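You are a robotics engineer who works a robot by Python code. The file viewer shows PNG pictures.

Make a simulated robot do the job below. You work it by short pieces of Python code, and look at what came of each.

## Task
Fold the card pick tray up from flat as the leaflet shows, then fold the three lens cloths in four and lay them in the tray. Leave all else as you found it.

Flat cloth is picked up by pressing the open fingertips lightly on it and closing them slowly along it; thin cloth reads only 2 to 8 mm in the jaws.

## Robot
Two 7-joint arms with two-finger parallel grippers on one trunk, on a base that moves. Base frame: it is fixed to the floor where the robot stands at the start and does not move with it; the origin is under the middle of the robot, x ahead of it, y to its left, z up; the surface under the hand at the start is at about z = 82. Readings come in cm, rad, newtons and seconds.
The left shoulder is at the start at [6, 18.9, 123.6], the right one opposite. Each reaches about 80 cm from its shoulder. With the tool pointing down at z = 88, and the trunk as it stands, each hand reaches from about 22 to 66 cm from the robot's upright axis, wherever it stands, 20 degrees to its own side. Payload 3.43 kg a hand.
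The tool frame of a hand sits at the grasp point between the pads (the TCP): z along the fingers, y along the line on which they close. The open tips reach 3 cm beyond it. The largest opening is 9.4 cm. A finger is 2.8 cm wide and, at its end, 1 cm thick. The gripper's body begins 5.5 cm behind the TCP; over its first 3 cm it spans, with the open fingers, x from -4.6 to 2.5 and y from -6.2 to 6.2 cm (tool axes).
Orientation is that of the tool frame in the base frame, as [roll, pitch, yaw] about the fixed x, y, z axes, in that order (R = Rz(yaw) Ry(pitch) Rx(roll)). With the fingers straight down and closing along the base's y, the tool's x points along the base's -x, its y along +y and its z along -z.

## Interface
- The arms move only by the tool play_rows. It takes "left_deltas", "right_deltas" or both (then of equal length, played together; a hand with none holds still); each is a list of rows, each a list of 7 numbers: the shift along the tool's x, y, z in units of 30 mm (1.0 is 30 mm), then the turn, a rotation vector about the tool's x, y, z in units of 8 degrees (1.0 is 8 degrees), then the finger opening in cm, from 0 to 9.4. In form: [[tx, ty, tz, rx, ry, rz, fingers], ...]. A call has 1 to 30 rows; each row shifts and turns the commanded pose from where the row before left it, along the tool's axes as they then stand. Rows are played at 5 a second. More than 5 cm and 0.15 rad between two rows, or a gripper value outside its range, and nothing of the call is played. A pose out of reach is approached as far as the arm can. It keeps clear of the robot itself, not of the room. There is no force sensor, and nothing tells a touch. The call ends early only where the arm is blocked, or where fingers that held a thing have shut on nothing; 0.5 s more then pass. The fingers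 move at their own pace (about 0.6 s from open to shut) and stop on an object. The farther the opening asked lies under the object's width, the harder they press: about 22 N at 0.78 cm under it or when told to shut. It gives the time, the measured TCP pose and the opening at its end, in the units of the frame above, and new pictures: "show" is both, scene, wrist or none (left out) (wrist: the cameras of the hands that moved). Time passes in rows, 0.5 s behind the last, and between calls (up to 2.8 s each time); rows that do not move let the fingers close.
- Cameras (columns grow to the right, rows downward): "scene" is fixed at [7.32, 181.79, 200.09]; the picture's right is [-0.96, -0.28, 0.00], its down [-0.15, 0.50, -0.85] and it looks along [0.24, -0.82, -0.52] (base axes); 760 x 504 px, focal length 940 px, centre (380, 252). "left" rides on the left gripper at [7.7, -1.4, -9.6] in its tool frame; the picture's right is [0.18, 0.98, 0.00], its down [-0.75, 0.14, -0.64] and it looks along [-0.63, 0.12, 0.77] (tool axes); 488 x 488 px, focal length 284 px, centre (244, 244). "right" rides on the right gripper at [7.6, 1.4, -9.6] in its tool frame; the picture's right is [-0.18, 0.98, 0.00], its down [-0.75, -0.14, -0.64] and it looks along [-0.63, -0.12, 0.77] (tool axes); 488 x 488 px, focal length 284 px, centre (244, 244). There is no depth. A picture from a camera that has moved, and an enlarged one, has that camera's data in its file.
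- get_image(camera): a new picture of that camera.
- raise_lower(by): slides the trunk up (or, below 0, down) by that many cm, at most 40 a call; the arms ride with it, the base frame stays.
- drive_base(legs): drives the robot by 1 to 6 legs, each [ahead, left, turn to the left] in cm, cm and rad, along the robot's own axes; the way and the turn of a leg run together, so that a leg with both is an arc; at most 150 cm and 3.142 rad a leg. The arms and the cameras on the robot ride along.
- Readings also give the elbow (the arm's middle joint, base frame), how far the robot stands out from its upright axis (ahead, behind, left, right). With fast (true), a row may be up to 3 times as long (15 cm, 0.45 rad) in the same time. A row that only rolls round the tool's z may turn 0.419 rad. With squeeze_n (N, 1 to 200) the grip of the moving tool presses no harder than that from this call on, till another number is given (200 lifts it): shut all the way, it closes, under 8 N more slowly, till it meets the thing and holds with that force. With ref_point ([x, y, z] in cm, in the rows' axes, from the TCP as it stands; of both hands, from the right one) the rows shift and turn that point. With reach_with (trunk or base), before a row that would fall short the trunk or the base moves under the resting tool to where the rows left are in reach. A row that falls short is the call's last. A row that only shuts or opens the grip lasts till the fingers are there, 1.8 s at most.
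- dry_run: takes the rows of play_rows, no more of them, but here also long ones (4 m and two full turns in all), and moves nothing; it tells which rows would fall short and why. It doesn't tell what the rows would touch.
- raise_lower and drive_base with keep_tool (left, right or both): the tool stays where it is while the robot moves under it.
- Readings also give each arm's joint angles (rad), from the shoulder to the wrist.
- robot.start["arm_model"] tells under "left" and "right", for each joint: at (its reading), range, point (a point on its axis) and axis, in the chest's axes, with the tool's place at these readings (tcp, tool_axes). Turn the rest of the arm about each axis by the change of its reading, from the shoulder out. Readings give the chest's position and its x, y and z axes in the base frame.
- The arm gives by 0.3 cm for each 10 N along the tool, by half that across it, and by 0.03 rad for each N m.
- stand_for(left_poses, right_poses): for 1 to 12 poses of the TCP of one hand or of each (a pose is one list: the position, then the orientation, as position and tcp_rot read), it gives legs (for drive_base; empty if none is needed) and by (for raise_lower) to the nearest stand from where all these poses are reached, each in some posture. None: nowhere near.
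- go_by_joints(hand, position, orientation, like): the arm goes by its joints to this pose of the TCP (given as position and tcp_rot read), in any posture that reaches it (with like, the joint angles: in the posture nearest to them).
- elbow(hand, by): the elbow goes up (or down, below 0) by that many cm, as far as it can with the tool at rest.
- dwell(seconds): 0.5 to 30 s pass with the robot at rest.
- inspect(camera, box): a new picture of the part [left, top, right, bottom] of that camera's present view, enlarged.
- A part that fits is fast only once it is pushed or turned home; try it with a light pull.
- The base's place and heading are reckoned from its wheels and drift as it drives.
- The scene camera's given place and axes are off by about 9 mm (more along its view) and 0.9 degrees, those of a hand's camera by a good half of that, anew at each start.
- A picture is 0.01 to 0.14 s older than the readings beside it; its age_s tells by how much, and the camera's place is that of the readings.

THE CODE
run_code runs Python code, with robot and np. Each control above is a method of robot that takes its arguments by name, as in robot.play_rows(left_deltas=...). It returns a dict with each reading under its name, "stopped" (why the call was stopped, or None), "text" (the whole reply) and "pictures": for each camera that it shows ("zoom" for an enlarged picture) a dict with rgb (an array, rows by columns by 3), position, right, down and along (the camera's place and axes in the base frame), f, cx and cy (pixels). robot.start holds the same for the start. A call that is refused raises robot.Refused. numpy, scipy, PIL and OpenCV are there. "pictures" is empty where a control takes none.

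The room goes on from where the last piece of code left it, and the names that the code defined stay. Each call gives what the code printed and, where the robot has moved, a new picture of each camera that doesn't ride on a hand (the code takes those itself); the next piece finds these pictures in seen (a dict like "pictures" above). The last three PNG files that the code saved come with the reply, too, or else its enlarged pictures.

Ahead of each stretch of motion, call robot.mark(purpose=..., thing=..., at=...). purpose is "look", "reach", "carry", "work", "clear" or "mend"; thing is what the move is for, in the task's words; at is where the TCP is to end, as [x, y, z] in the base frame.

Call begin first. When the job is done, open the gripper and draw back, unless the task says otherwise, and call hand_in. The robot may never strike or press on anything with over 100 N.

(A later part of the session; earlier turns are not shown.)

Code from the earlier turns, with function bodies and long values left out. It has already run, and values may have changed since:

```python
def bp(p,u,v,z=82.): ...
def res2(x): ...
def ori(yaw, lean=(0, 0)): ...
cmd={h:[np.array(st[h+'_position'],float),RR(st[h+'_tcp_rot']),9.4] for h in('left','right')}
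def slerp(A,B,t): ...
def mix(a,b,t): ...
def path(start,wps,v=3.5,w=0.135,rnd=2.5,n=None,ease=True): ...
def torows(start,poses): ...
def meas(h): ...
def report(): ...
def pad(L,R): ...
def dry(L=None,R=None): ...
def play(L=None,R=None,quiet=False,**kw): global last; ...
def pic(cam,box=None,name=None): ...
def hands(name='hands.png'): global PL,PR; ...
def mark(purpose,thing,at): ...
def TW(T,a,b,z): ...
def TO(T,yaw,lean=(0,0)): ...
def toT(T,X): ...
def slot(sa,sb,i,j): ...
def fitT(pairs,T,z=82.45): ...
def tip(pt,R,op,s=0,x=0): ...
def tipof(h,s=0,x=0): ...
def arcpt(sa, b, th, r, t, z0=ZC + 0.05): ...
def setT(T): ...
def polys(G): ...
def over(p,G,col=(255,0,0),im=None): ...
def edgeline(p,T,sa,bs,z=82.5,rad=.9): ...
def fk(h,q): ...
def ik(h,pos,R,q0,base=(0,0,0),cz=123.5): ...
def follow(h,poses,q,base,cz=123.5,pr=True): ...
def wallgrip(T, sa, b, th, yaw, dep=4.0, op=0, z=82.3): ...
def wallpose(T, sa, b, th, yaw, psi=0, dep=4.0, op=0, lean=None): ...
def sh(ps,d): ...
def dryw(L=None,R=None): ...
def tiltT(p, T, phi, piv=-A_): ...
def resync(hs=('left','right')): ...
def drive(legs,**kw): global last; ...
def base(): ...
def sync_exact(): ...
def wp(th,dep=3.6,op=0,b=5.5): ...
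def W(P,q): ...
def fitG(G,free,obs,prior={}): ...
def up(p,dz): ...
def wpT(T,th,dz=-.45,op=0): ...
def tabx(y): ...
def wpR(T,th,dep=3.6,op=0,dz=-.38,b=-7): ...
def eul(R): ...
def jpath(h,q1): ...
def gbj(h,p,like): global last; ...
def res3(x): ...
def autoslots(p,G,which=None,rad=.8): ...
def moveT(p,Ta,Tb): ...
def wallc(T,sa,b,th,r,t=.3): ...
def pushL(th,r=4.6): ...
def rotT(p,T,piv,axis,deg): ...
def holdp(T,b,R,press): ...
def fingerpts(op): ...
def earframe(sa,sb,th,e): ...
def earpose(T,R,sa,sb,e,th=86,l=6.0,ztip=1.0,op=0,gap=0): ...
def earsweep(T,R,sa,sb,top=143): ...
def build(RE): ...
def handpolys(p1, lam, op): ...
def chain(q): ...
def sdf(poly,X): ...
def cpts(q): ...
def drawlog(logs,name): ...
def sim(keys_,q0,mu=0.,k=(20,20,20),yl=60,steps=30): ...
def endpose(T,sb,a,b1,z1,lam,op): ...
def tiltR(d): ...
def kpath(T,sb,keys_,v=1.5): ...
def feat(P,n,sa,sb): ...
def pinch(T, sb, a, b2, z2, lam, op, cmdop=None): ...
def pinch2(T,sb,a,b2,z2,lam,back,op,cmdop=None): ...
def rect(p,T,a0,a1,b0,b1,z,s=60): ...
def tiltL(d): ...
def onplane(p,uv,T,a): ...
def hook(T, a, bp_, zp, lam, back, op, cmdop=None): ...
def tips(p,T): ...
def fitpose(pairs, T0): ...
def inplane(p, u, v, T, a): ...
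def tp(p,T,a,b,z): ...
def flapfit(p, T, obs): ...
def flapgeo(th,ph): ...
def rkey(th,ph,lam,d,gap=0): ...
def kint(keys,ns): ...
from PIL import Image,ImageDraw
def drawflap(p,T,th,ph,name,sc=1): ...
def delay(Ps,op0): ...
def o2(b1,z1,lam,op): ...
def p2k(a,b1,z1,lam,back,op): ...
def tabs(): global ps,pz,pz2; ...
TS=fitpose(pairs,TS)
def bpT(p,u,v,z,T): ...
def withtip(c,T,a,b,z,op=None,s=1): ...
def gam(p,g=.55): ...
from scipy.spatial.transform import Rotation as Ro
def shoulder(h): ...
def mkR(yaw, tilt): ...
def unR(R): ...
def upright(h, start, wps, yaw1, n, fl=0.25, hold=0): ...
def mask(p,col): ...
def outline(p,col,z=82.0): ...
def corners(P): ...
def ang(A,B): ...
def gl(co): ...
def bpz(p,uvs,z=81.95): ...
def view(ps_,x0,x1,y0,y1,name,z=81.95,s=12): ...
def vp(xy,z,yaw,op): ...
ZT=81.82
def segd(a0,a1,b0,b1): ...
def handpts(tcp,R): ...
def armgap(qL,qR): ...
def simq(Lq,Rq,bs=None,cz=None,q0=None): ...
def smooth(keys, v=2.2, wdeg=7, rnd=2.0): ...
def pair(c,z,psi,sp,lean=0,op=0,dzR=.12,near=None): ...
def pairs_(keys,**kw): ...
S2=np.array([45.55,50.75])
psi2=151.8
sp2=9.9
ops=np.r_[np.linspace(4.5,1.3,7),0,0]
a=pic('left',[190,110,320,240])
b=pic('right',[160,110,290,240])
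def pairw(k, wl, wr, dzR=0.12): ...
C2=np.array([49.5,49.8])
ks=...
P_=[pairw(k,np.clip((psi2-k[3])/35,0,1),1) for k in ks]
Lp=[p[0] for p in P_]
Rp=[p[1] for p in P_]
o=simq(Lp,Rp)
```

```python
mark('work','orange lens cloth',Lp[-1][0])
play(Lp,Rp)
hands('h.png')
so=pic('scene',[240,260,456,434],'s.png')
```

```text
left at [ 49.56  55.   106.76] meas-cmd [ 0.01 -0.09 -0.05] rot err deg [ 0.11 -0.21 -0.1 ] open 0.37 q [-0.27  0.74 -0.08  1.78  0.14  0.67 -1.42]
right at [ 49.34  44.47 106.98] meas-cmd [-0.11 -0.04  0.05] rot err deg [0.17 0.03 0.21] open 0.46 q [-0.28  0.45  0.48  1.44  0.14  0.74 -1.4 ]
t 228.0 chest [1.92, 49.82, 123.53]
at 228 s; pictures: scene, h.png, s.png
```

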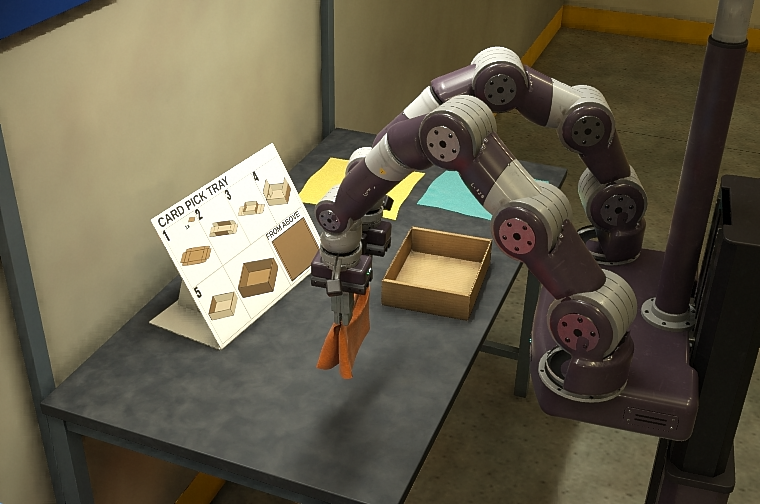

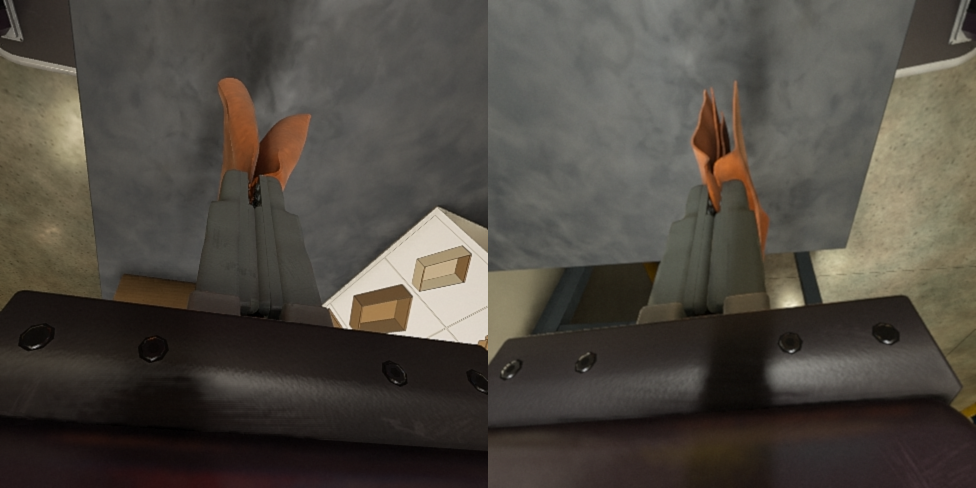

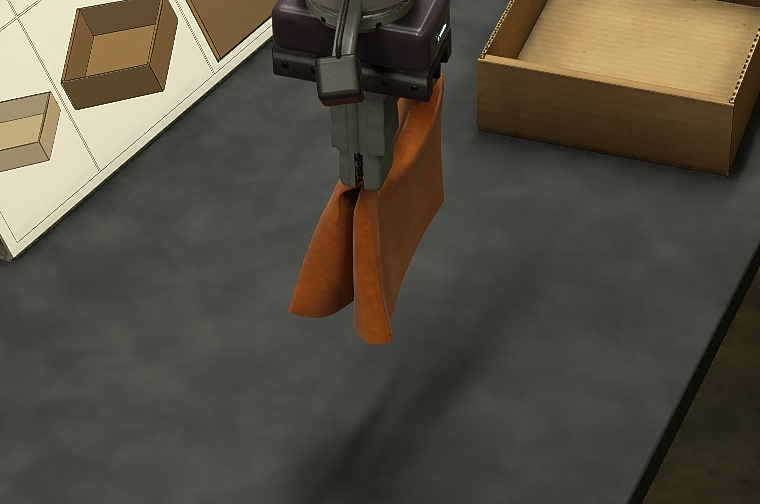

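```python
def tri(obs):
    A=np.zeros((3,3)); b=np.zeros(3)
    for p,u_,v_ in obs:
        X0=np.r_[np.array(bp(p,u_,v_,80.))[:2],80.]; X1=np.r_[np.array(bp(p,u_,v_,90.))[:2],90.]
        d=(X1-X0)/np.linalg.norm(X1-X0); M=np.eye(3)-np.outer(d,d); A+=M; b+=M@X0
    return np.round(np.linalg.solve(A,b)-[0,0,ZT],2)
print('near half',tri([(so,378,343),(PL,229,79)]),'far half',tri([(so,290,312),(PL,310,115)]),'open near',tri([(so,443,203),(PR,248,81)]))
```

```text
near half [47.84 56.94 11.62] far half [54.04 55.67 11.56] open near [48.08 42.1  11.83]
at 228 s; pictures: none, as the robot has not moved
```

```python
mark('carry','orange lens cloth',np.array([45.3,9.5,106.8]))
r=drive([[-4.0,-44.6,0]])
resync(); report(); print(base())
hands('h.png')
so=pic('scene',[360,170,520,330],'s.png')
```

```text
None [-2.45, 4.9, 0.004] [53.0, 23.0, 27.0, 27.0]
left at [ 45.56  10.24 106.73] meas-cmd [-0.06  0.    0.1 ] rot err deg [0. 0. 0.] open 0.38 q [-0.27  0.74 -0.08  1.78  0.14  0.68 -1.42]
right at [ 45.41  -0.27 107.  ] meas-cmd [-0.06  0.    0.1 ] rot err deg [0. 0. 0.] open 0.46 q [-0.28  0.46  0.47  1.44  0.14  0.75 -1.39]
t 231.2 chest [-2.13, 4.8, 123.51]
(-2.45, 4.9, 0.004)
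at 232 s; pictures: scene, h.png, s.png
```

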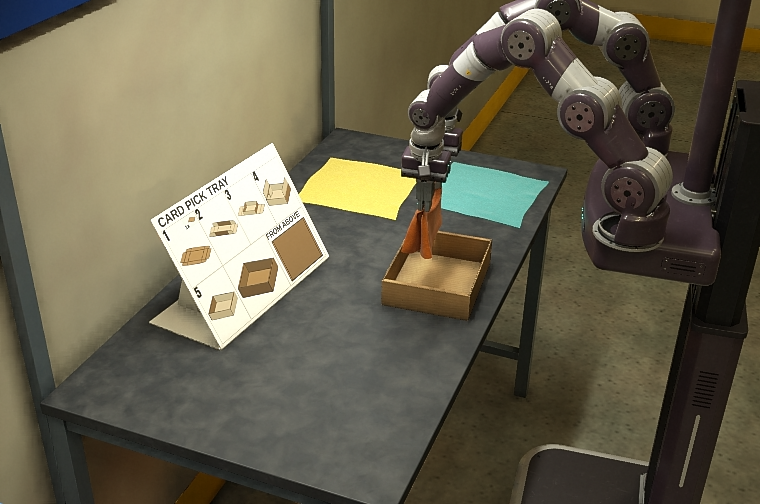

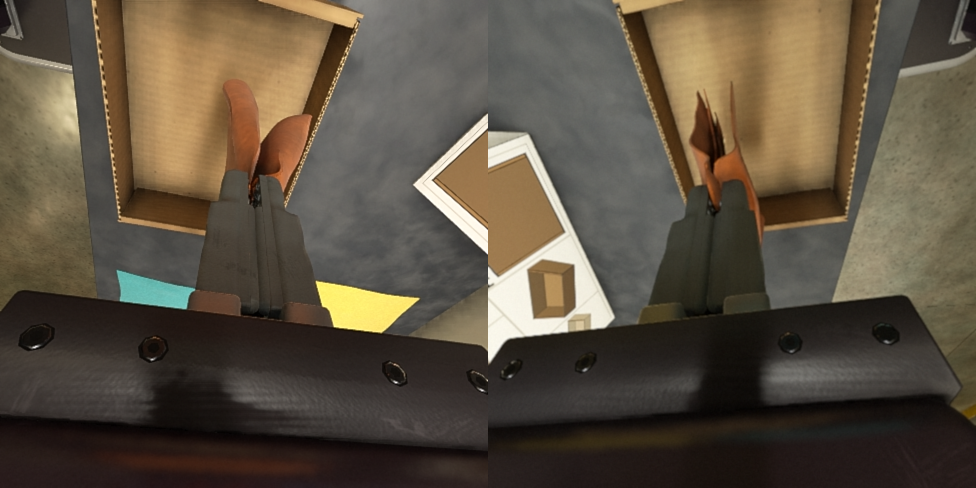

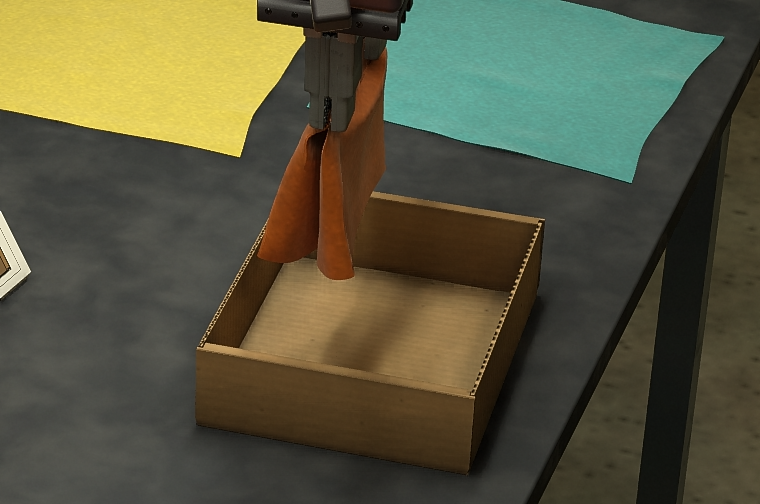

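```python
TLh=fitpose([(PL,(9.92,12.45,6.3),(363,15)),(PL,(-9.92,-12.45,6.3),(119,222)),(PL,(-9.7,-11.5,0),(137,188))],(43.2,4.8,-.5))
TRh=fitpose([(PR,(-9.92,12.45,6.3),(358,222)),(PR,(-9.7,11.5,0),(344,188)),(PR,(9.92,-12.45,6.3),(125,1))],(43.2,4.8,-.5))
pairs=[(so,(9.77,12.43,-.25),(197,425)),(so,(-9.77,12.43,-.25),(469,473)),(so,(-9.77,-12.43,-.25),(539,291))]
TS=fitpose(pairs,TS)
print('near half',tri([(so,340,279),(PL,232,80)]),'far half',tri([(so,259,259),(PL,310,115)]),'open near',tri([(so,385,170),(PR,243,81)]))
```

```text
[42.61  4.34 -0.2 ] [ 0.7 -0.3  0.3  1.3 -1.8  0.5]
[42.47  4.58 -2.04] [ 0.4  0.4  0.1  0.3 -0.3 -0.1]
[43.07  4.26 -0.43] [-0.1 -1.2  0.7  0.8 -0.6  0.4]
near half [44.07 11.91 10.89] far half [50.29 10.57 10.54] open near [44.39 -2.76 11.51]
at 232 s; pictures: none, as the robot has not moved
```

```python
def curk():
    tl=cmd['left'][0]+3*cmd['left'][1][:,2]; tr=cmd['right'][0]+3*cmd['right'][1][:,2]
    d=(tl-tr)[:2]; return (*((tl+tr)[:2]/2),tl[2]-ZT,np.degrees(np.arctan2(d[1],d[0])),np.linalg.norm(d))
k=curk(); print(np.round(k,2)); sp=k[4]
yb=6.9
ks=smooth([(*k,5.5,0),(47.0,yb-.3,17.3,89,sp,5.5,0),(49.8,yb,13.2,89,sp,5.5,0)],v=2.0,rnd=1)
ks+=smooth([(49.8,yb,13.2,89,sp,5.5,0),(48,yb,11.8,89,sp,5.5,0),(37.9,yb+.15,1.8,89,sp,5.5,0),(37.3,yb+.15,1.45,89,sp,5.5,0)],v=1.8,rnd=.8)
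Lp,Rp=pairs_(ks); print(len(Lp),dryw(Lp,Rp))
o=simq(Lp,Rp); print([(float(armgap(*x[:2])[0][0]),float(armgap(*x[:2])[1])) for x in o[::3]]); print([np.round(x[0][4:6],2).tolist() for x in o]); print([np.round(x[1][4:6],2).tolist() for x in o])
```

```text
[45.54  4.98 21.82 89.09  9.94]
18 every row is in reach
[(6.1, 2.7), (6.1, 2.7), (6.1, 2.7), (6.1, 2.7), (6.1, 2.7), (6.1, 2.7)]
[[0.14, 0.71], [0.14, 0.71], [0.15, 0.71], [0.14, 0.71], [0.14, 0.72], [0.14, 0.73], [0.14, 0.74], [0.14, 0.72], [0.15, 0.66], [0.17, 0.61], [0.18, 0.55], [0.2, 0.49], [0.23, 0.43], [0.26, 0.38], [0.3, 0.32], [0.35, 0.27], [0.43, 0.23], [0.49, 0.2]]
[[0.13, 0.76], [0.14, 0.75], [0.14, 0.74], [0.14, 0.74], [0.14, 0.74], [0.13, 0.75], [0.13, 0.76], [0.14, 0.73], [0.15, 0.68], [0.16, 0.62], [0.17, 0.56], [0.19, 0.51], [0.21, 0.45], [0.24, 0.39], [0.27, 0.34], [0.32, 0.29], [0.38, 0.24], [0.43, 0.21]]
at 233 s; pictures: scene
```

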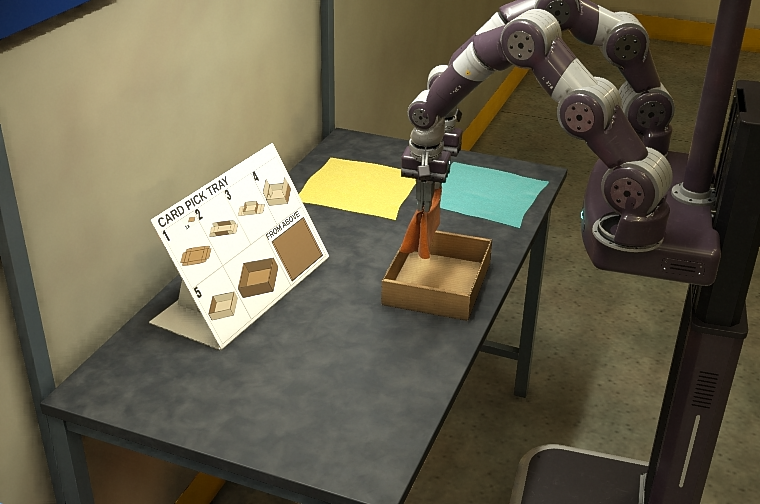

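```python
print(np.round(ks,1)[:,:3].tolist())
mark('carry','orange lens cloth',Lp[-1][0])
play(Lp[:12],Rp[:12])
hands('h.png')
so=pic('scene',[360,170,520,330],'s.png')
```

```text
[[45.8, 5.2, 21.1], [46.3, 5.8, 19.6], [46.8, 6.3, 18.0], [47.4, 6.6, 16.6], [48.4, 6.7, 15.2], [49.4, 6.9, 13.9], [49.8, 6.9, 13.2], [49.1, 6.9, 12.7], [47.8, 6.9, 11.6], [46.6, 6.9, 10.4], [45.4, 6.9, 9.2], [44.2, 7.0, 8.0], [42.9, 7.0, 6.7], [41.7, 7.0, 5.5], [40.5, 7.0, 4.3], [39.3, 7.0, 3.1], [38.0, 7.0, 1.9], [37.3, 7.0, 1.5]]
left at [44.14 12.11 92.93] meas-cmd [-0.11 -0.1   0.13] rot err deg [-0.   -0.02 -0.02] open 0.37 q [-0.23  0.97  0.08  1.73  0.27  0.36 -1.61]
right at [43.9   1.59 93.04] meas-cmd [-0.17 -0.11  0.12] rot err deg [ 0.11 -0.21  0.11] open 0.46 q [-0.33  0.72  0.6   1.34  0.21  0.45 -1.41]
t 235.4 chest [-2.14, 4.65, 123.53]
at 236 s; pictures: scene, h.png, s.png
```

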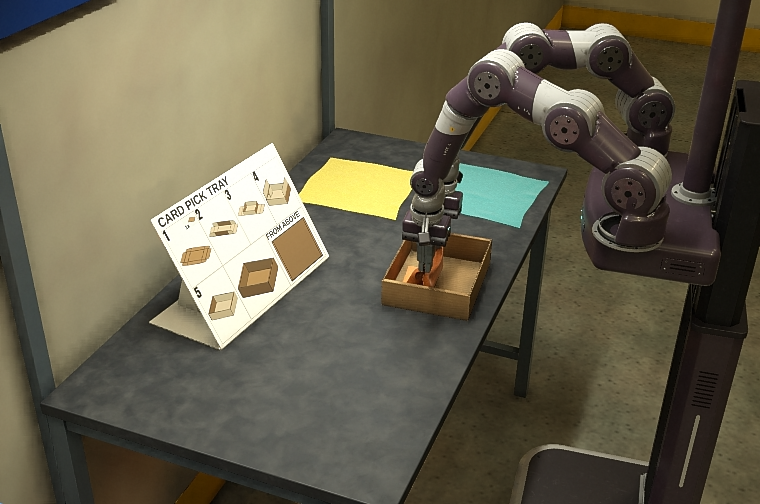

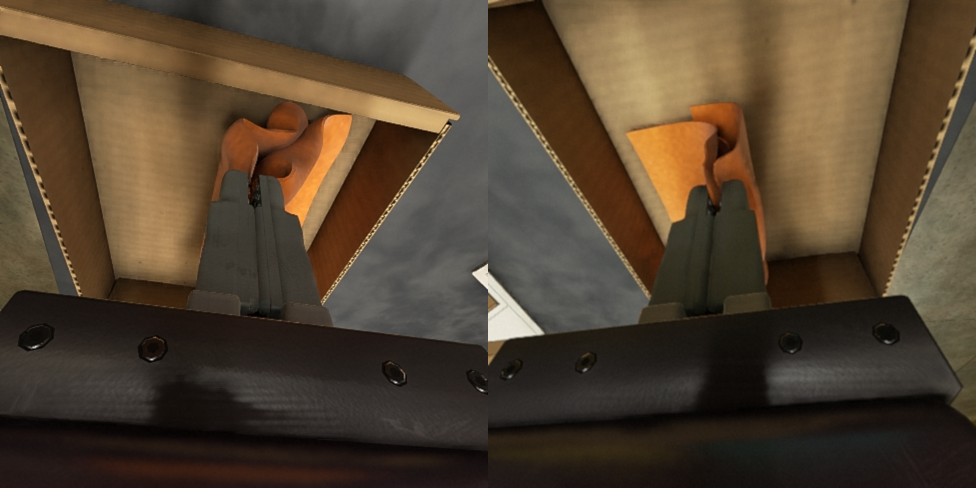

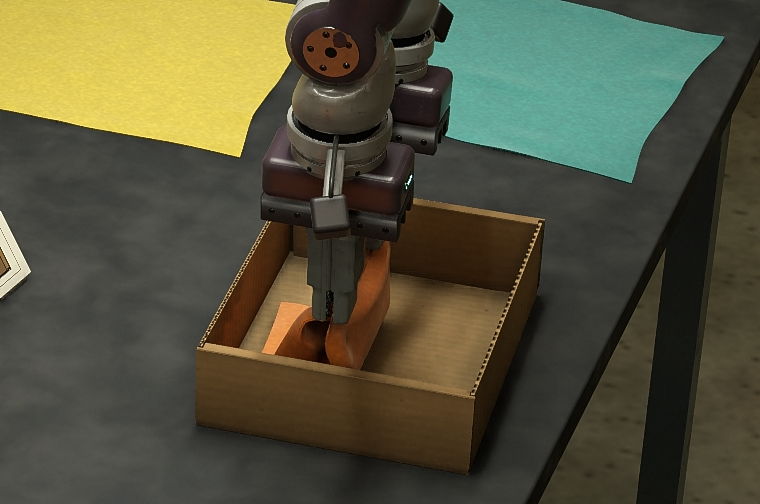

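```python
print('R: near half end',bpz(PR,[(204,105)],82.35),'far half end',bpz(PR,[(138,132),(195,228)],82.35))
print('L: near half end',bpz(PL,[(305,115)],82.9),'far half end',bpz(PL,[(351,115),(300,225)],82.6))
a=pic('left',[190,70,370,250]); b=pic('right',[120,70,300,250])
Image.fromarray(np.hstack([gam(a,.8),gam(b,.8)])).save('z.png')
```

```text
R: near half end [[45.53 -0.77]] far half end [[50.5   0.01]
 [49.49  9.35]]
L: near half end [[47.34 13.78]] far half end [[50.25 14.21]
 [50.01  4.75]]
at 236 s; pictures: z.png
```

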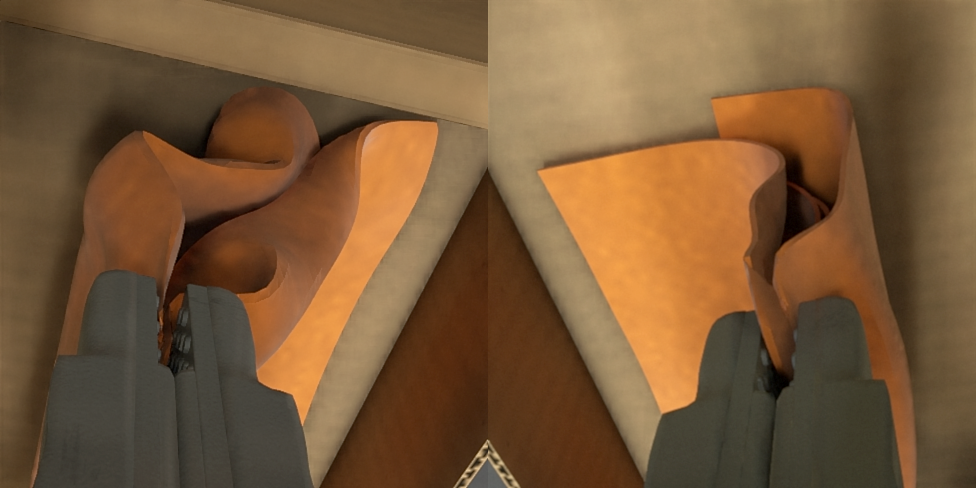

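```python
k=ks[11]
ks2=smooth([tuple(k),(38,yb+.15,3.6,89,sp,5.5,0),(35.5,yb+.2,1.7,89,sp,5.5,0)],v=1.8,rnd=1)
Lp,Rp=pairs_(ks2); t=dryw(Lp,Rp); print(len(Lp),t)
if 'every row' in t:
    mark('carry','orange lens cloth',Lp[-1][0])
    play(Lp,Rp)
    hands('h.png')
    so=pic('scene',[360,190,520,330],'s.png')
```

```text
7 every row is in reach
left at [35.57 12.23 86.6 ] meas-cmd [-0.02 -0.13  0.09] rot err deg [ 0.06 -0.02 -0.02] open 0.38 q [-0.29  0.76  0.67  1.61  0.93  0.11 -2.23]
right at [35.28  1.81 86.71] meas-cmd [-0.13 -0.03  0.08] rot err deg [-0.   -0.32  0.1 ] open 0.46 q [-0.42  0.65  0.9   1.39  0.51  0.17 -1.64]
t 237.3 chest [-2.2, 4.64, 123.55]
at 237 s; pictures: scene, h.png, s.png
```

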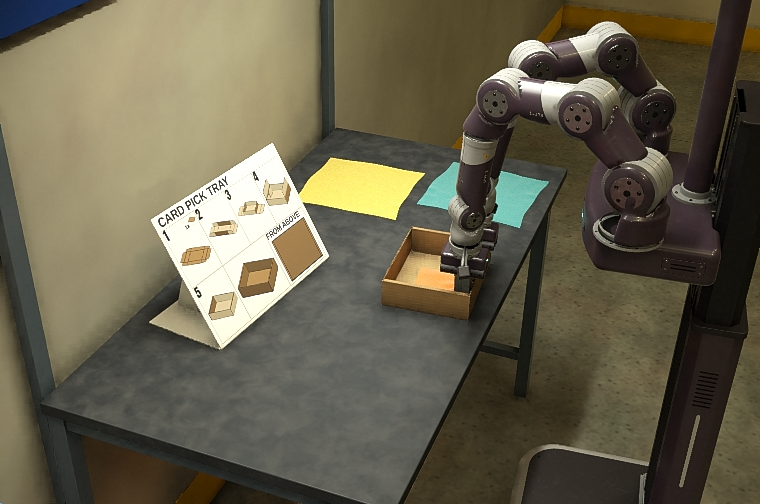

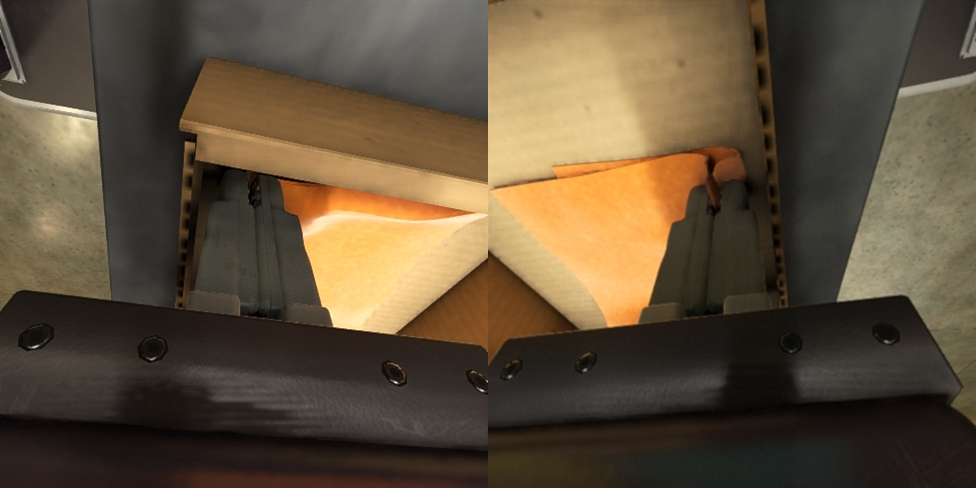

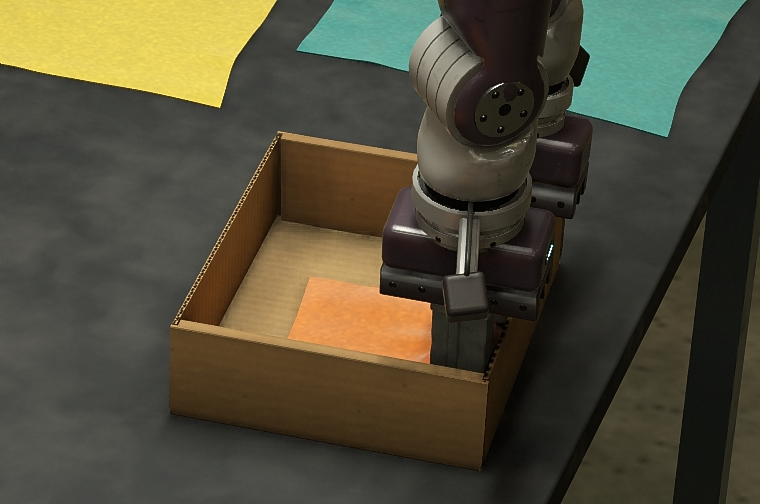

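```python
print('R: bottom end',bpz(PR,[(65,167)],82.35),'top end',bpz(PR,[(2,189),(95,298)],82.5),'bulge',bpz(PR,[(254,152)],82.8))
print('L: top end',bpz(PL,[(482,215),(400,330)],82.7))
print('scene',bpz(so,[(310,278),(288,338)],82.5))
a=pic('left',[190,130,488,340]); b=pic('right',[0,110,298,320])
Image.fromarray(np.hstack([gam(a,.9),gam(b,.9)])).save('z.png')
```

```text
R: bottom end [[43.51 -1.12]] top end [[47.48 -0.7 ]
 [48.4   9.59]] bulge [[33.94 -0.21]]
L: top end [[48.18 12.79]
 [50.92  0.51]]
scene [[48.32  0.01]
 [47.91  7.33]]
at 237 s; pictures: z.png
```

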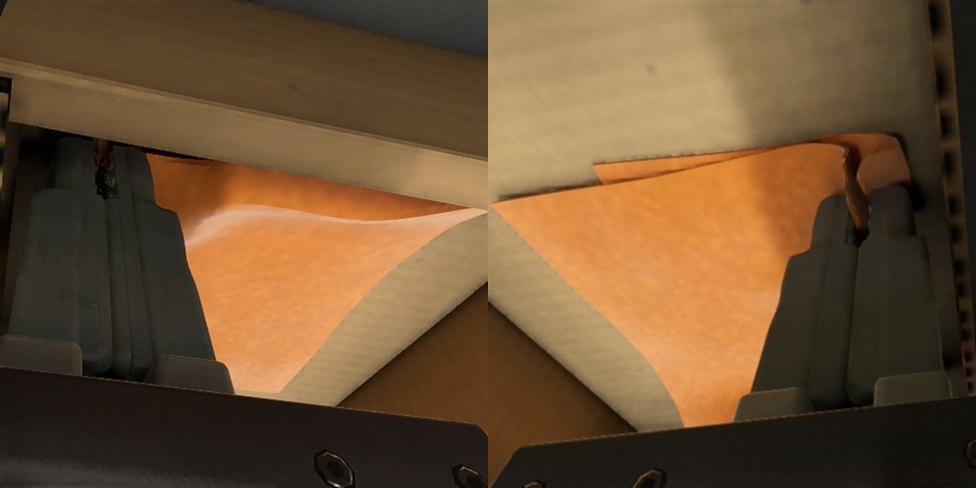

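```python
def pairl(k,dzR=.12,w=None):
    # k=(x,y,z,psi,sp,mu,op,lam): lam leans the tops of the hands backward (toward psi+90), about the fold line
    c,z,psi,sp,mu,op,lam=k[0:2],*k[2:8]
    e=np.array([np.cos(np.radians(psi)),np.sin(np.radians(psi))]); f=np.array([e[1],-e[0]]); out=[]
    if w is None: w=np.interp(lam,[0,7,26,45],[1,0,0,1])
    for h,s,yaw,dz in (('left',1,psi-180,0),('right',-1,psi,dzR)):
        xy=np.array(c)+s*sp/2*e; r=xy-shoulder(h)
        mi=np.degrees(np.arctan(np.sin(np.radians(lam))*(-s*(r@e))/(r@f))); m_=w*mu+(1-w)*mi
        R=Ro.from_rotvec(np.cross([0,0,-1.],np.r_[f,0])*np.radians(lam)).as_matrix()@mkR(yaw,-s*m_*e)
        out.append([np.r_[xy,ZT+z+dz]-3*R[:,2],R,op])
    return out
def pairsl(keys,**kw): P=[pairl(k,**kw) for k in keys]; return [p[0] for p in P],[p[1] for p in P]
def show(Lp,Rp,st=1):
    o=simq(Lp,Rp); g_=[armgap(*x[:2]) for x in o]
    print('min gaps',min(x[0][0] for x in g_),min(x[1] for x in g_),min(x[2] for x in g_),'ikerr',round(max(x[2] for x in o),2))
    print('L',[np.round(x[0][4:6],2).tolist() for x in o[::st]]); print('R',[np.round(x[1][4:6],2).tolist() for x in o[::st]])
kc=(*ks2[-1],0)
K=[kc,(39,yb+.1,5.2,89,sp,5.5,0,0),(43.5,yb,9.5,89,sp,5.5,0,2),(45,yb,11.5,89,sp,5.5,0,9),(46.3,yb,13.2,89,sp,6,0,27),(47.8,yb,13.6,89,sp,7,0,55)]
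ks3=kint(K,[3,3,1,3,4])
Lp,Rp=pairsl(ks3); print(len(Lp),dryw(Lp,Rp)); show(Lp,Rp)
ks4=kint([K[-1],(46,yb,12.2,89,sp,7,0,55),(38.5,yb+.1,5.6,89,sp,7,0,55)],[2,6])
L2,R2=pairsl(ks4); print(dryw(Lp+L2,Rp+R2)); o=simq(Lp+L2,Rp+R2); print(np.round(o[-1][0],2),np.round(o[-1][1],2),armgap(*o[-1][:2]))
```

```text
14 every row is in reach
min gaps 4.7 1.8 3.6 ikerr 0.0
L [[0.74, 0.14], [0.55, 0.18], [0.42, 0.23], [0.3, 0.29], [0.21, 0.34], [0.16, 0.4], [0.0, 0.29], [0.0, 0.14], [-0.01, -0.03], [0.0, -0.19], [0.05, -0.4], [0.11, -0.61], [0.15, -0.82], [0.16, -1.02]]
R [[0.44, 0.21], [0.38, 0.24], [0.32, 0.29], [0.24, 0.33], [0.18, 0.38], [0.13, 0.43], [0.0, 0.32], [0.0, 0.15], [-0.03, -0.02], [0.02, -0.19], [0.16, -0.39], [0.28, -0.59], [0.35, -0.78], [0.35, -0.98]]
every row is in reach
[-0.49  0.99  0.75  1.9   0.27 -1.44 -1.33] [-0.7   0.96  0.74  1.84  0.48 -1.32 -1.26] ((np.float64(-3.4), (2, 2)), np.float64(3.3), np.float64(5.8))
at 237 s; pictures: scene
```

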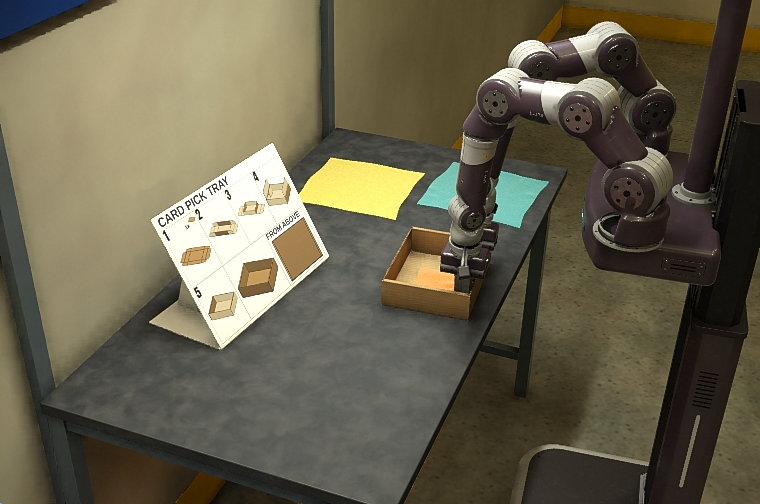

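```python
_base=base
for bx in (-9,-12,-15):
    base=lambda bx=bx:(bx,6.0,0.004)
    K=[kc,(38,yb+.1,4.4,89,sp,5.5,0,7),(42,yb,9,89,sp,5.5,0,26),(45.5,yb,12.6,89,sp,6,0,43),(47.8,yb,13.6,89,sp,7,0,55),(46,yb,12.2,89,sp,7,0,55),(38.5,yb+.1,5.6,89,sp,7,0,55)]
    Lq,Rq=pairsl([kc]+kint(K,[2,3,3,2,1,3])); print(bx); show(Lq,Rq)
base=_base
```

```text
-9
min gaps 2.9 1.6 3.3 ikerr 0.0
L [[0.33, 0.29], [0.15, 0.26], [0.0, 0.23], [0.0, 0.1], [-0.01, -0.04], [-0.0, -0.18], [0.05, -0.3], [0.1, -0.42], [0.16, -0.54], [0.16, -0.68], [0.15, -0.82], [0.16, -0.89], [0.17, -1.0], [0.19, -1.1], [0.21, -1.2]]
R [[0.28, 0.34], [0.12, 0.3], [0.0, 0.26], [0.0, 0.11], [-0.02, -0.03], [-0.0, -0.18], [0.1, -0.3], [0.19, -0.42], [0.29, -0.53], [0.29, -0.67], [0.27, -0.81], [0.28, -0.88], [0.29, -0.98], [0.31, -1.07], [0.33, -1.16]]
-12
min gaps 4.2 1.5 3.2 ikerr 0.0
L [[0.25, 0.39], [0.11, 0.36], [0.0, 0.33], [0.0, 0.2], [0.01, 0.06], [-0.0, -0.08], [0.05, -0.2], [0.11, -0.32], [0.16, -0.44], [0.15, -0.58], [0.13, -0.72], [0.14, -0.79], [0.15, -0.9], [0.16, -1.0], [0.18, -1.1]]
R [[0.22, 0.43], [0.09, 0.4], [0.0, 0.36], [0.0, 0.21], [0.01, 0.07], [-0.01, -0.08], [0.13, -0.2], [0.22, -0.32], [0.3, -0.44], [0.29, -0.58], [0.26, -0.71], [0.26, -0.78], [0.27, -0.88], [0.28, -0.98], [0.3, -1.07]]
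-15
min gaps 4.1 1.5 3.2 ikerr 0.0
L [[0.2, 0.5], [0.09, 0.47], [0.0, 0.44], [0.0, 0.3], [0.0, 0.17], [0.01, 0.03], [0.08, -0.1], [0.12, -0.22], [0.16, -0.35], [0.15, -0.48], [0.12, -0.62], [0.13, -0.69], [0.13, -0.8], [0.14, -0.9], [0.16, -1.0]]
R [[0.18, 0.53], [0.08, 0.5], [0.0, 0.46], [0.0, 0.32], [0.0, 0.17], [0.02, 0.03], [0.19, -0.11], [0.26, -0.23], [0.32, -0.35], [0.3, -0.49], [0.26, -0.62], [0.26, -0.69], [0.26, -0.79], [0.26, -0.89], [0.28, -0.98]]
at 237 s; pictures: none, as the robot has not moved
```

```python
mark('mend','orange lens cloth',cmd['left'][0])
r=drive([[-9.5,1.1,0]],keep_tool='both')
report(); print(base())
```

```text
None [-11.97, 5.91, -0.0] [53.0, 25.0, 27.0, 27.0]
left at [35.43 12.18 86.59] meas-cmd [-0.16 -0.18  0.08] rot err deg [ 0.    0.09 -0.09] open 0.38 q [-0.25  1.16  0.08  1.58  0.3   0.31 -1.63]
right at [35.2   1.74 86.65] meas-cmd [-0.21 -0.1   0.02] rot err deg [ 0.11 -0.21 -0.12] open 0.46 q [-0.3   0.92  0.61  1.19  0.24  0.4  -1.47]
t 240.0 chest [-11.71, 5.81, 123.54]
(-11.97, 5.91, -0.0)
at 240 s; pictures: scene
```

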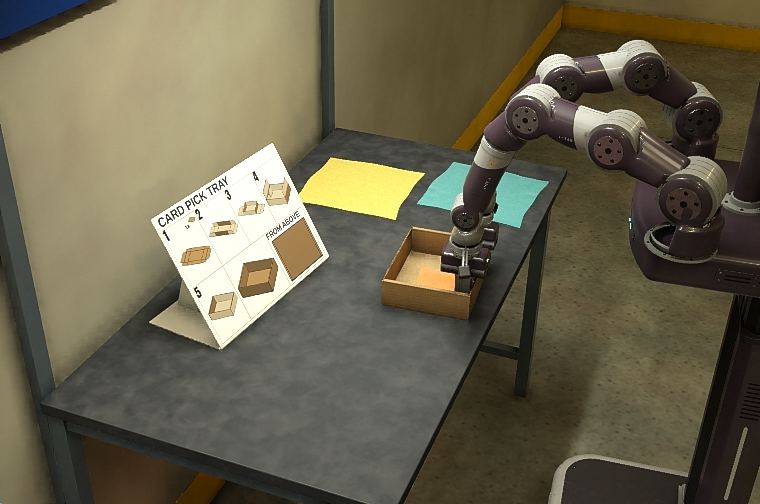

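```python
for h in cmd: cmd[h][0]=cmd[h][0]+np.array([-.1,-.06,-.03])
K=[kc,(38,yb+.1,4.4,89,sp,5.5,0,7),(42,yb,9,89,sp,5.5,0,26),(45.3,yb,12.8,89,sp,6,0,43),(47.5,yb,13.8,89,sp,7,0,55)]
Lp,Rp=pairsl(kint(K,[2,4,3,3])); t=dryw(Lp,Rp); print(t); show(Lp,Rp)
if 'every row' in t:
    mark('mend','orange lens cloth',Lp[-1][0])
    play(Lp,Rp)
    hands('h.png')
    so=pic('scene',[360,190,520,330],'s.png')
```

```text
every row is in reach
min gaps 4.2 1.5 3.2 ikerr 0.0
L [[0.13, 0.31], [0.0, 0.29], [0.0, 0.2], [0.0, 0.11], [0.02, 0.01], [-0.0, -0.09], [0.05, -0.21], [0.1, -0.33], [0.15, -0.45], [0.15, -0.55], [0.14, -0.64], [0.13, -0.73]]
R [[0.1, 0.39], [0.0, 0.35], [0.0, 0.25], [0.0, 0.14], [0.02, 0.03], [-0.01, -0.08], [0.13, -0.2], [0.22, -0.32], [0.3, -0.44], [0.31, -0.54], [0.29, -0.63], [0.27, -0.72]]
left at [45.09 12.17 97.47] meas-cmd [-0.06 -0.11  0.14] rot err deg [-0.1   0.12  0.04] open 0.35 q [-0.28  0.91  0.29  1.81  0.12 -0.84 -1.5 ]
right at [44.79  1.57 97.54] meas-cmd [-0.18 -0.04  0.09] rot err deg [ 0.13 -0.11 -0.24] open 0.45 q [-0.36  0.67  0.76  1.46  0.28 -0.73 -1.57]
t 242.8 chest [-11.72, 5.83, 123.33]
at 243 s; pictures: scene, h.png, s.png
```

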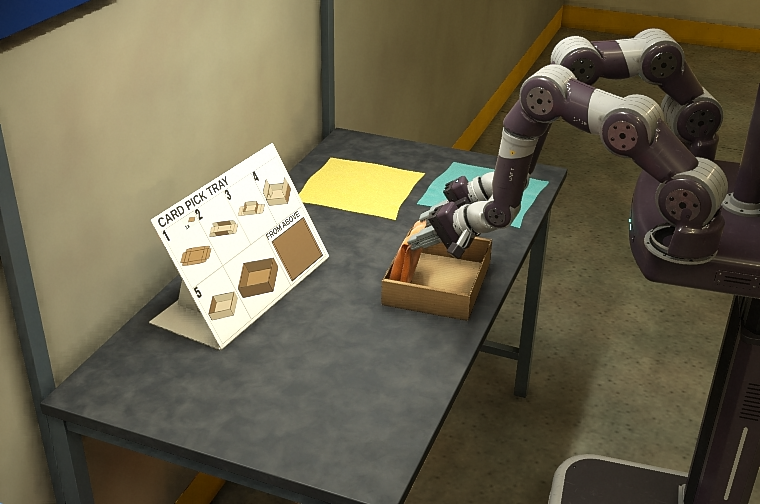

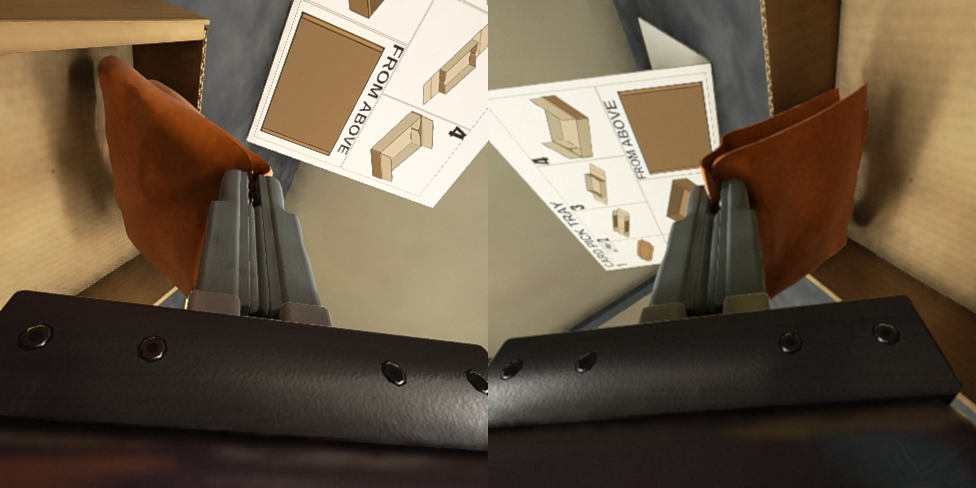

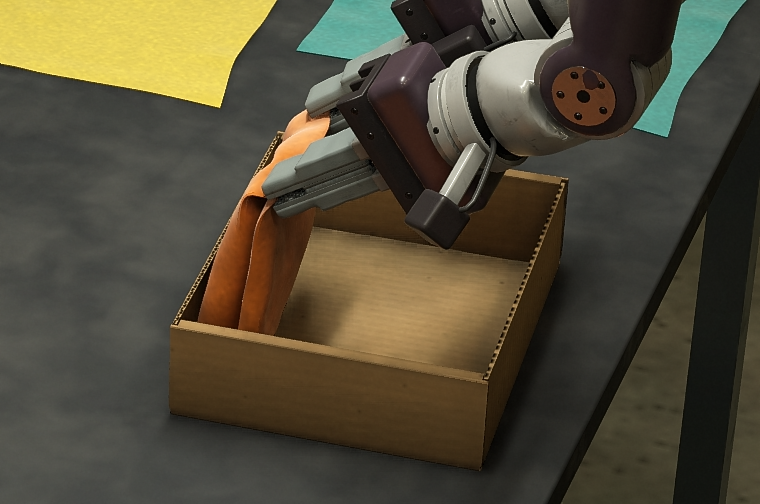

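```python
def aty(p,u_,v_,y):
    X0=np.r_[np.array(bp(p,u_,v_,80.))[:2],80.]; X1=np.r_[np.array(bp(p,u_,v_,90.))[:2],90.]
    t=(y-X0[1])/(X1[1]-X0[1]); return np.round(X0+t*(X1-X0)-[0,0,ZT],2)
for y in (-1.2,-.6,0): print(y,'near',aty(PR,378,84,y),'far',aty(PR,347,89,y))
for y in (13,13.7): print(y,'L near',aty(PL,100,62,y),'far',aty(PL,152,80,y))
print(tri([(PR,358,243),(PL,100,62)]),tri([(PR,378,84),(PL,128,236)]))
```

```text
-1.2 near [45.88 -1.2   5.17] far [46.89 -1.2   6.25]
-0.6 near [46.84 -0.6   3.75] far [47.94 -0.6   4.94]
0 near [47.79  0.    2.34] far [49.    0.    3.64]
13 L near [49.97 13.   -0.2 ] far [51.08 13.    3.42]
13.7 L near [48.83 13.7   1.61] far [49.83 13.7   4.89]
[48.01 14.07  2.42] [47.9  -0.04  2.53]
at 243 s; pictures: none, as the robot has not moved
```

```python
K4=[K[-1],(48.5,yb,12.2,89,sp,7,0,55),(46.8,yb,11.0,89,sp,7,0,55),(42.5,yb,7.7,89,sp,7,0,55),(38.6,yb+.1,5.6,89,sp,7,0,55)]
ks4=kint(K4,[2,2,3,3])
Lp,Rp=pairsl(ks4); t=dryw(Lp,Rp); print(t); show(Lp,Rp,3)
if 'every row' in t:
    mark('carry','orange lens cloth',Lp[-1][0])
    play(Lp,Rp)
    hands('h.png')
    so=pic('scene',[360,190,520,330],'s.png')
```

```text
every row is in reach
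min gaps 5.2 3.3 5.8 ikerr 0.0
L [[0.12, -0.79], [0.13, -0.81], [0.15, -0.97], [0.18, -1.11]]
R [[0.26, -0.71], [0.26, -0.78], [0.27, -0.94], [0.3, -1.08]]
left at [36.18 12.32 89.32] meas-cmd [-0.07 -0.06  0.19] rot err deg [-0.12  0.01  0.05] open 0.35 q [-0.36  1.06  0.48  1.83  0.17 -1.19 -1.44]
right at [35.84  1.64 89.34] meas-cmd [-0.23 -0.07  0.09] rot err deg [ 0.08 -0.29 -0.25] open 0.45 q [-0.47  0.81  0.94  1.47  0.32 -1.04 -1.46]
t 246.2 chest [-11.8, 5.83, 123.33]
at 246 s; pictures: scene, h.png, s.png
```

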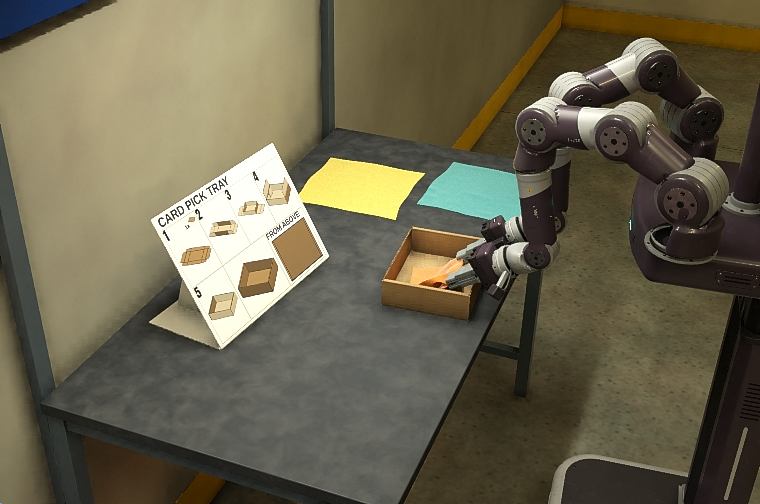

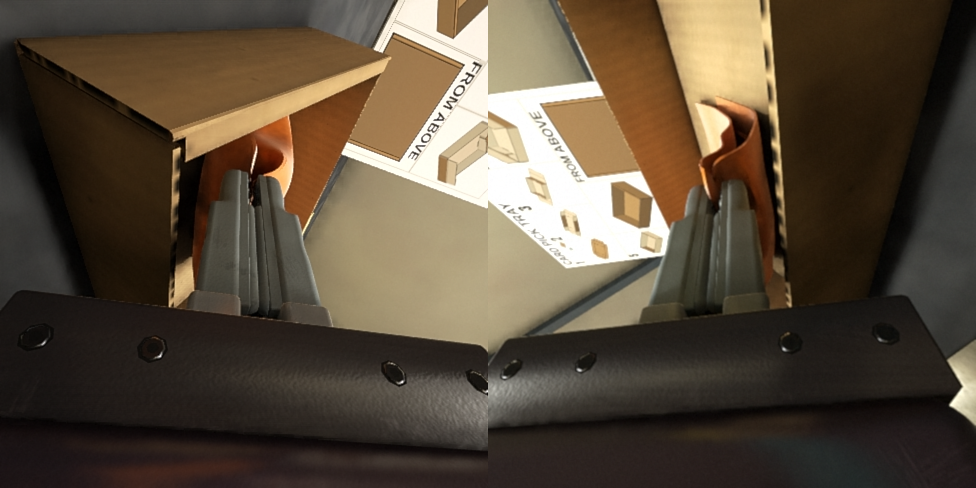

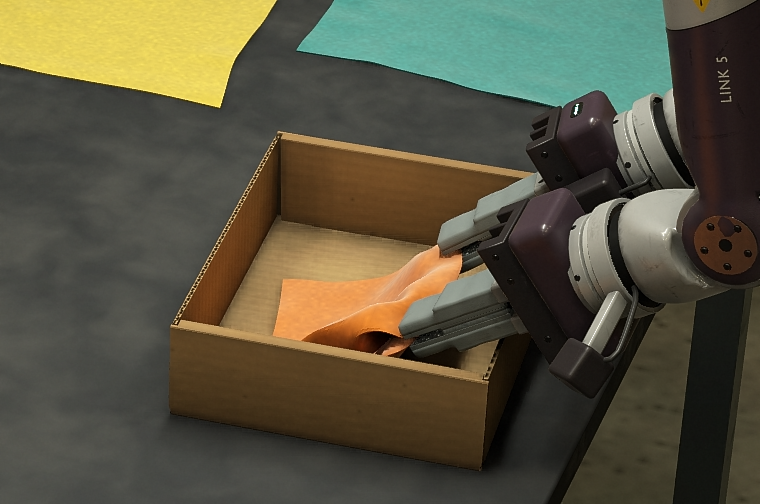

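```python
b=pic('right',[180,70,310,200]); Image.fromarray(gam(b,.8)).save('z.png')
print('R top',bpz(PR,[(207,103)],82.5),'bottom',bpz(PR,[(227,97)],82.35),'scene top',bpz(so,[(283,279),(273,335)],82.5))
```

```text
R top [[49.08  0.55]] bottom [[46.01 -0.34]] scene top [[49.96  0.66]
 [48.91  7.29]]
at 246 s; pictures: z.png
```

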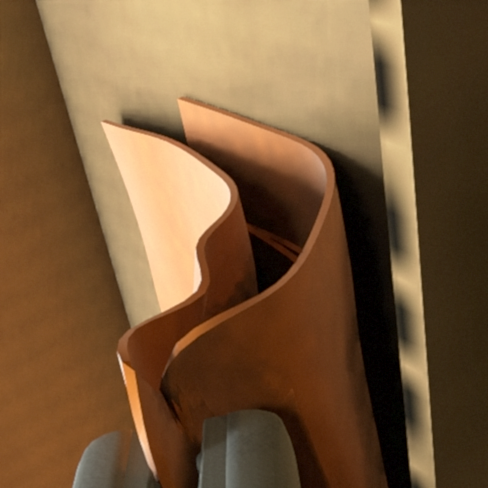

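```python
yb=6.4
def kk(x,z,lam=55,op=0,y=None,mu=7): return (x,yb if y is None else y,z,89,sp,mu,op,lam)
K5=[ks4[-1],kk(42.5,10.3,y=6.8),kk(47,13.6),kk(50.5,13.0),kk(50.3,11.9),kk(48.2,10.5),kk(46,7.9)]
ks5=kint(K5,[3,3,2,1,2,2])
Lp,Rp=pairsl(ks5); t=dryw(Lp,Rp); print(t); show(Lp,Rp,3)
if 'every row' in t:
    mark('mend','orange lens cloth',Lp[-1][0])
    play(Lp,Rp)
    hands('h.png')
    so=pic('scene',[360,190,520,330],'s.png')
```

```text
every row is in reach
min gaps 6.2 3.3 5.8 ikerr 0.0
L [[0.16, -1.11], [0.15, -0.91], [0.14, -0.72], [0.14, -0.71], [0.15, -0.84]]
R [[0.29, -1.0], [0.26, -0.87], [0.24, -0.71], [0.24, -0.71], [0.24, -0.84]]
left at [43.55 11.67 91.56] meas-cmd [-0.1  -0.11  0.13] rot err deg [-0.1   0.12  0.04] open 0.35 q [-0.3   1.05  0.37  1.69  0.14 -0.93 -1.49]
right at [43.2   1.09 91.68] meas-cmd [-0.27 -0.02  0.13] rot err deg [ 0.2  -0.28 -0.25] open 0.45 q [-0.36  0.83  0.8   1.38  0.25 -0.84 -1.52]
t 249.4 chest [-11.75, 5.83, 123.33]
at 249 s; pictures: scene, h.png, s.png
```

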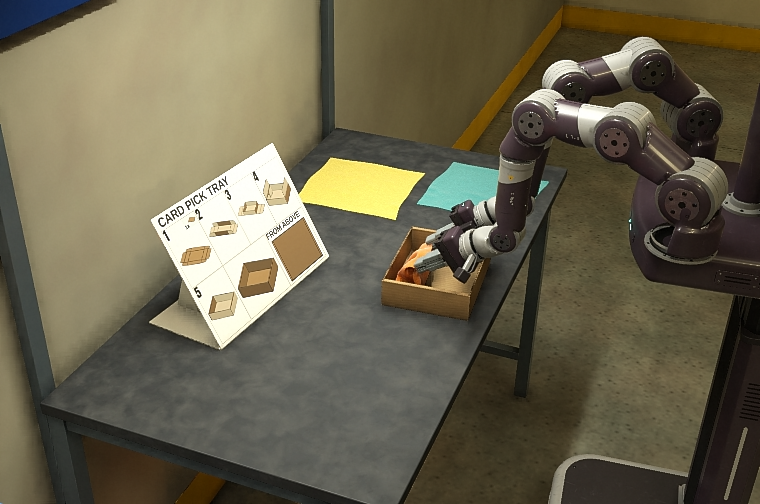

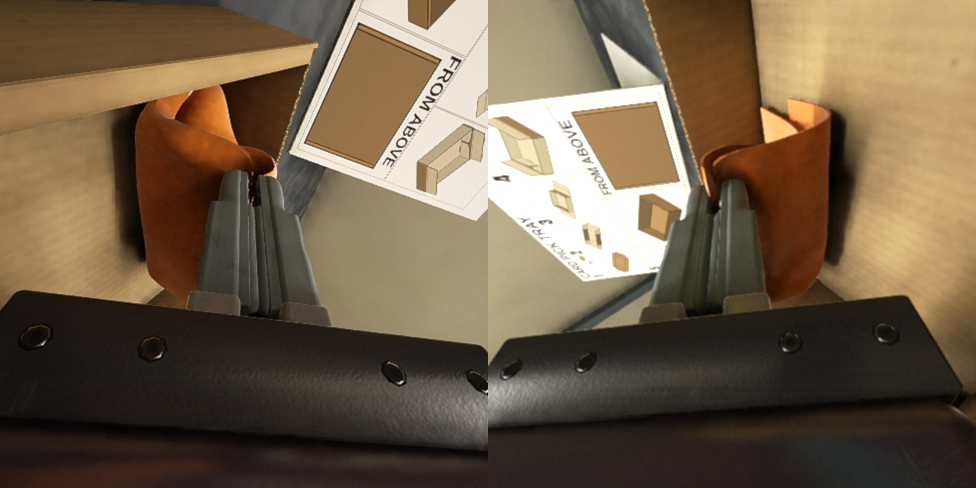

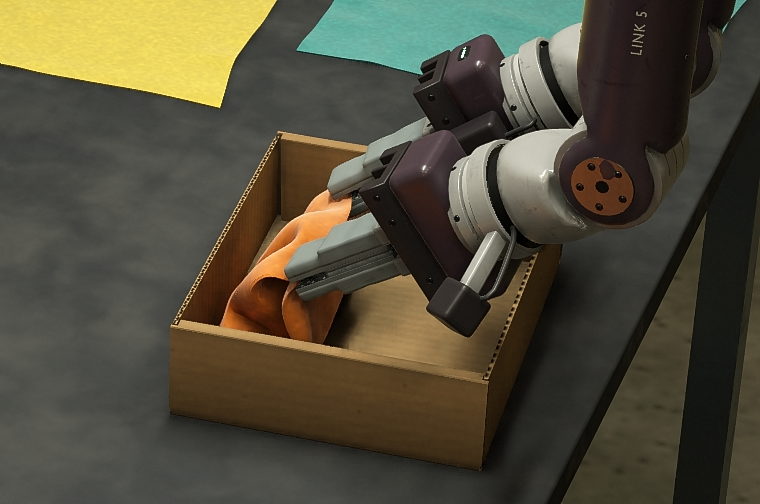

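```python
a=pic('left',[120,60,290,230]); b=pic('right',[195,60,365,230])
Image.fromarray(np.hstack([gam(a,.7),gam(b,.7)])).save('z.png')
print('R top',bpz(PR,[(273,107)],82.4),'bottom',bpz(PR,[(299,99)],82.35),'wall foot',bpz(PR,[(268,60),(273,100)],82.12))
s2=pic('scene',[395,240,455,295],'s2.png')
```

```text
R top [[51.41  0.31]] bottom [[48.79 -0.64]] wall foot [[51.71 -2.46]
 [51.68 -0.01]]
at 249 s; pictures: z.png, s2.png
```

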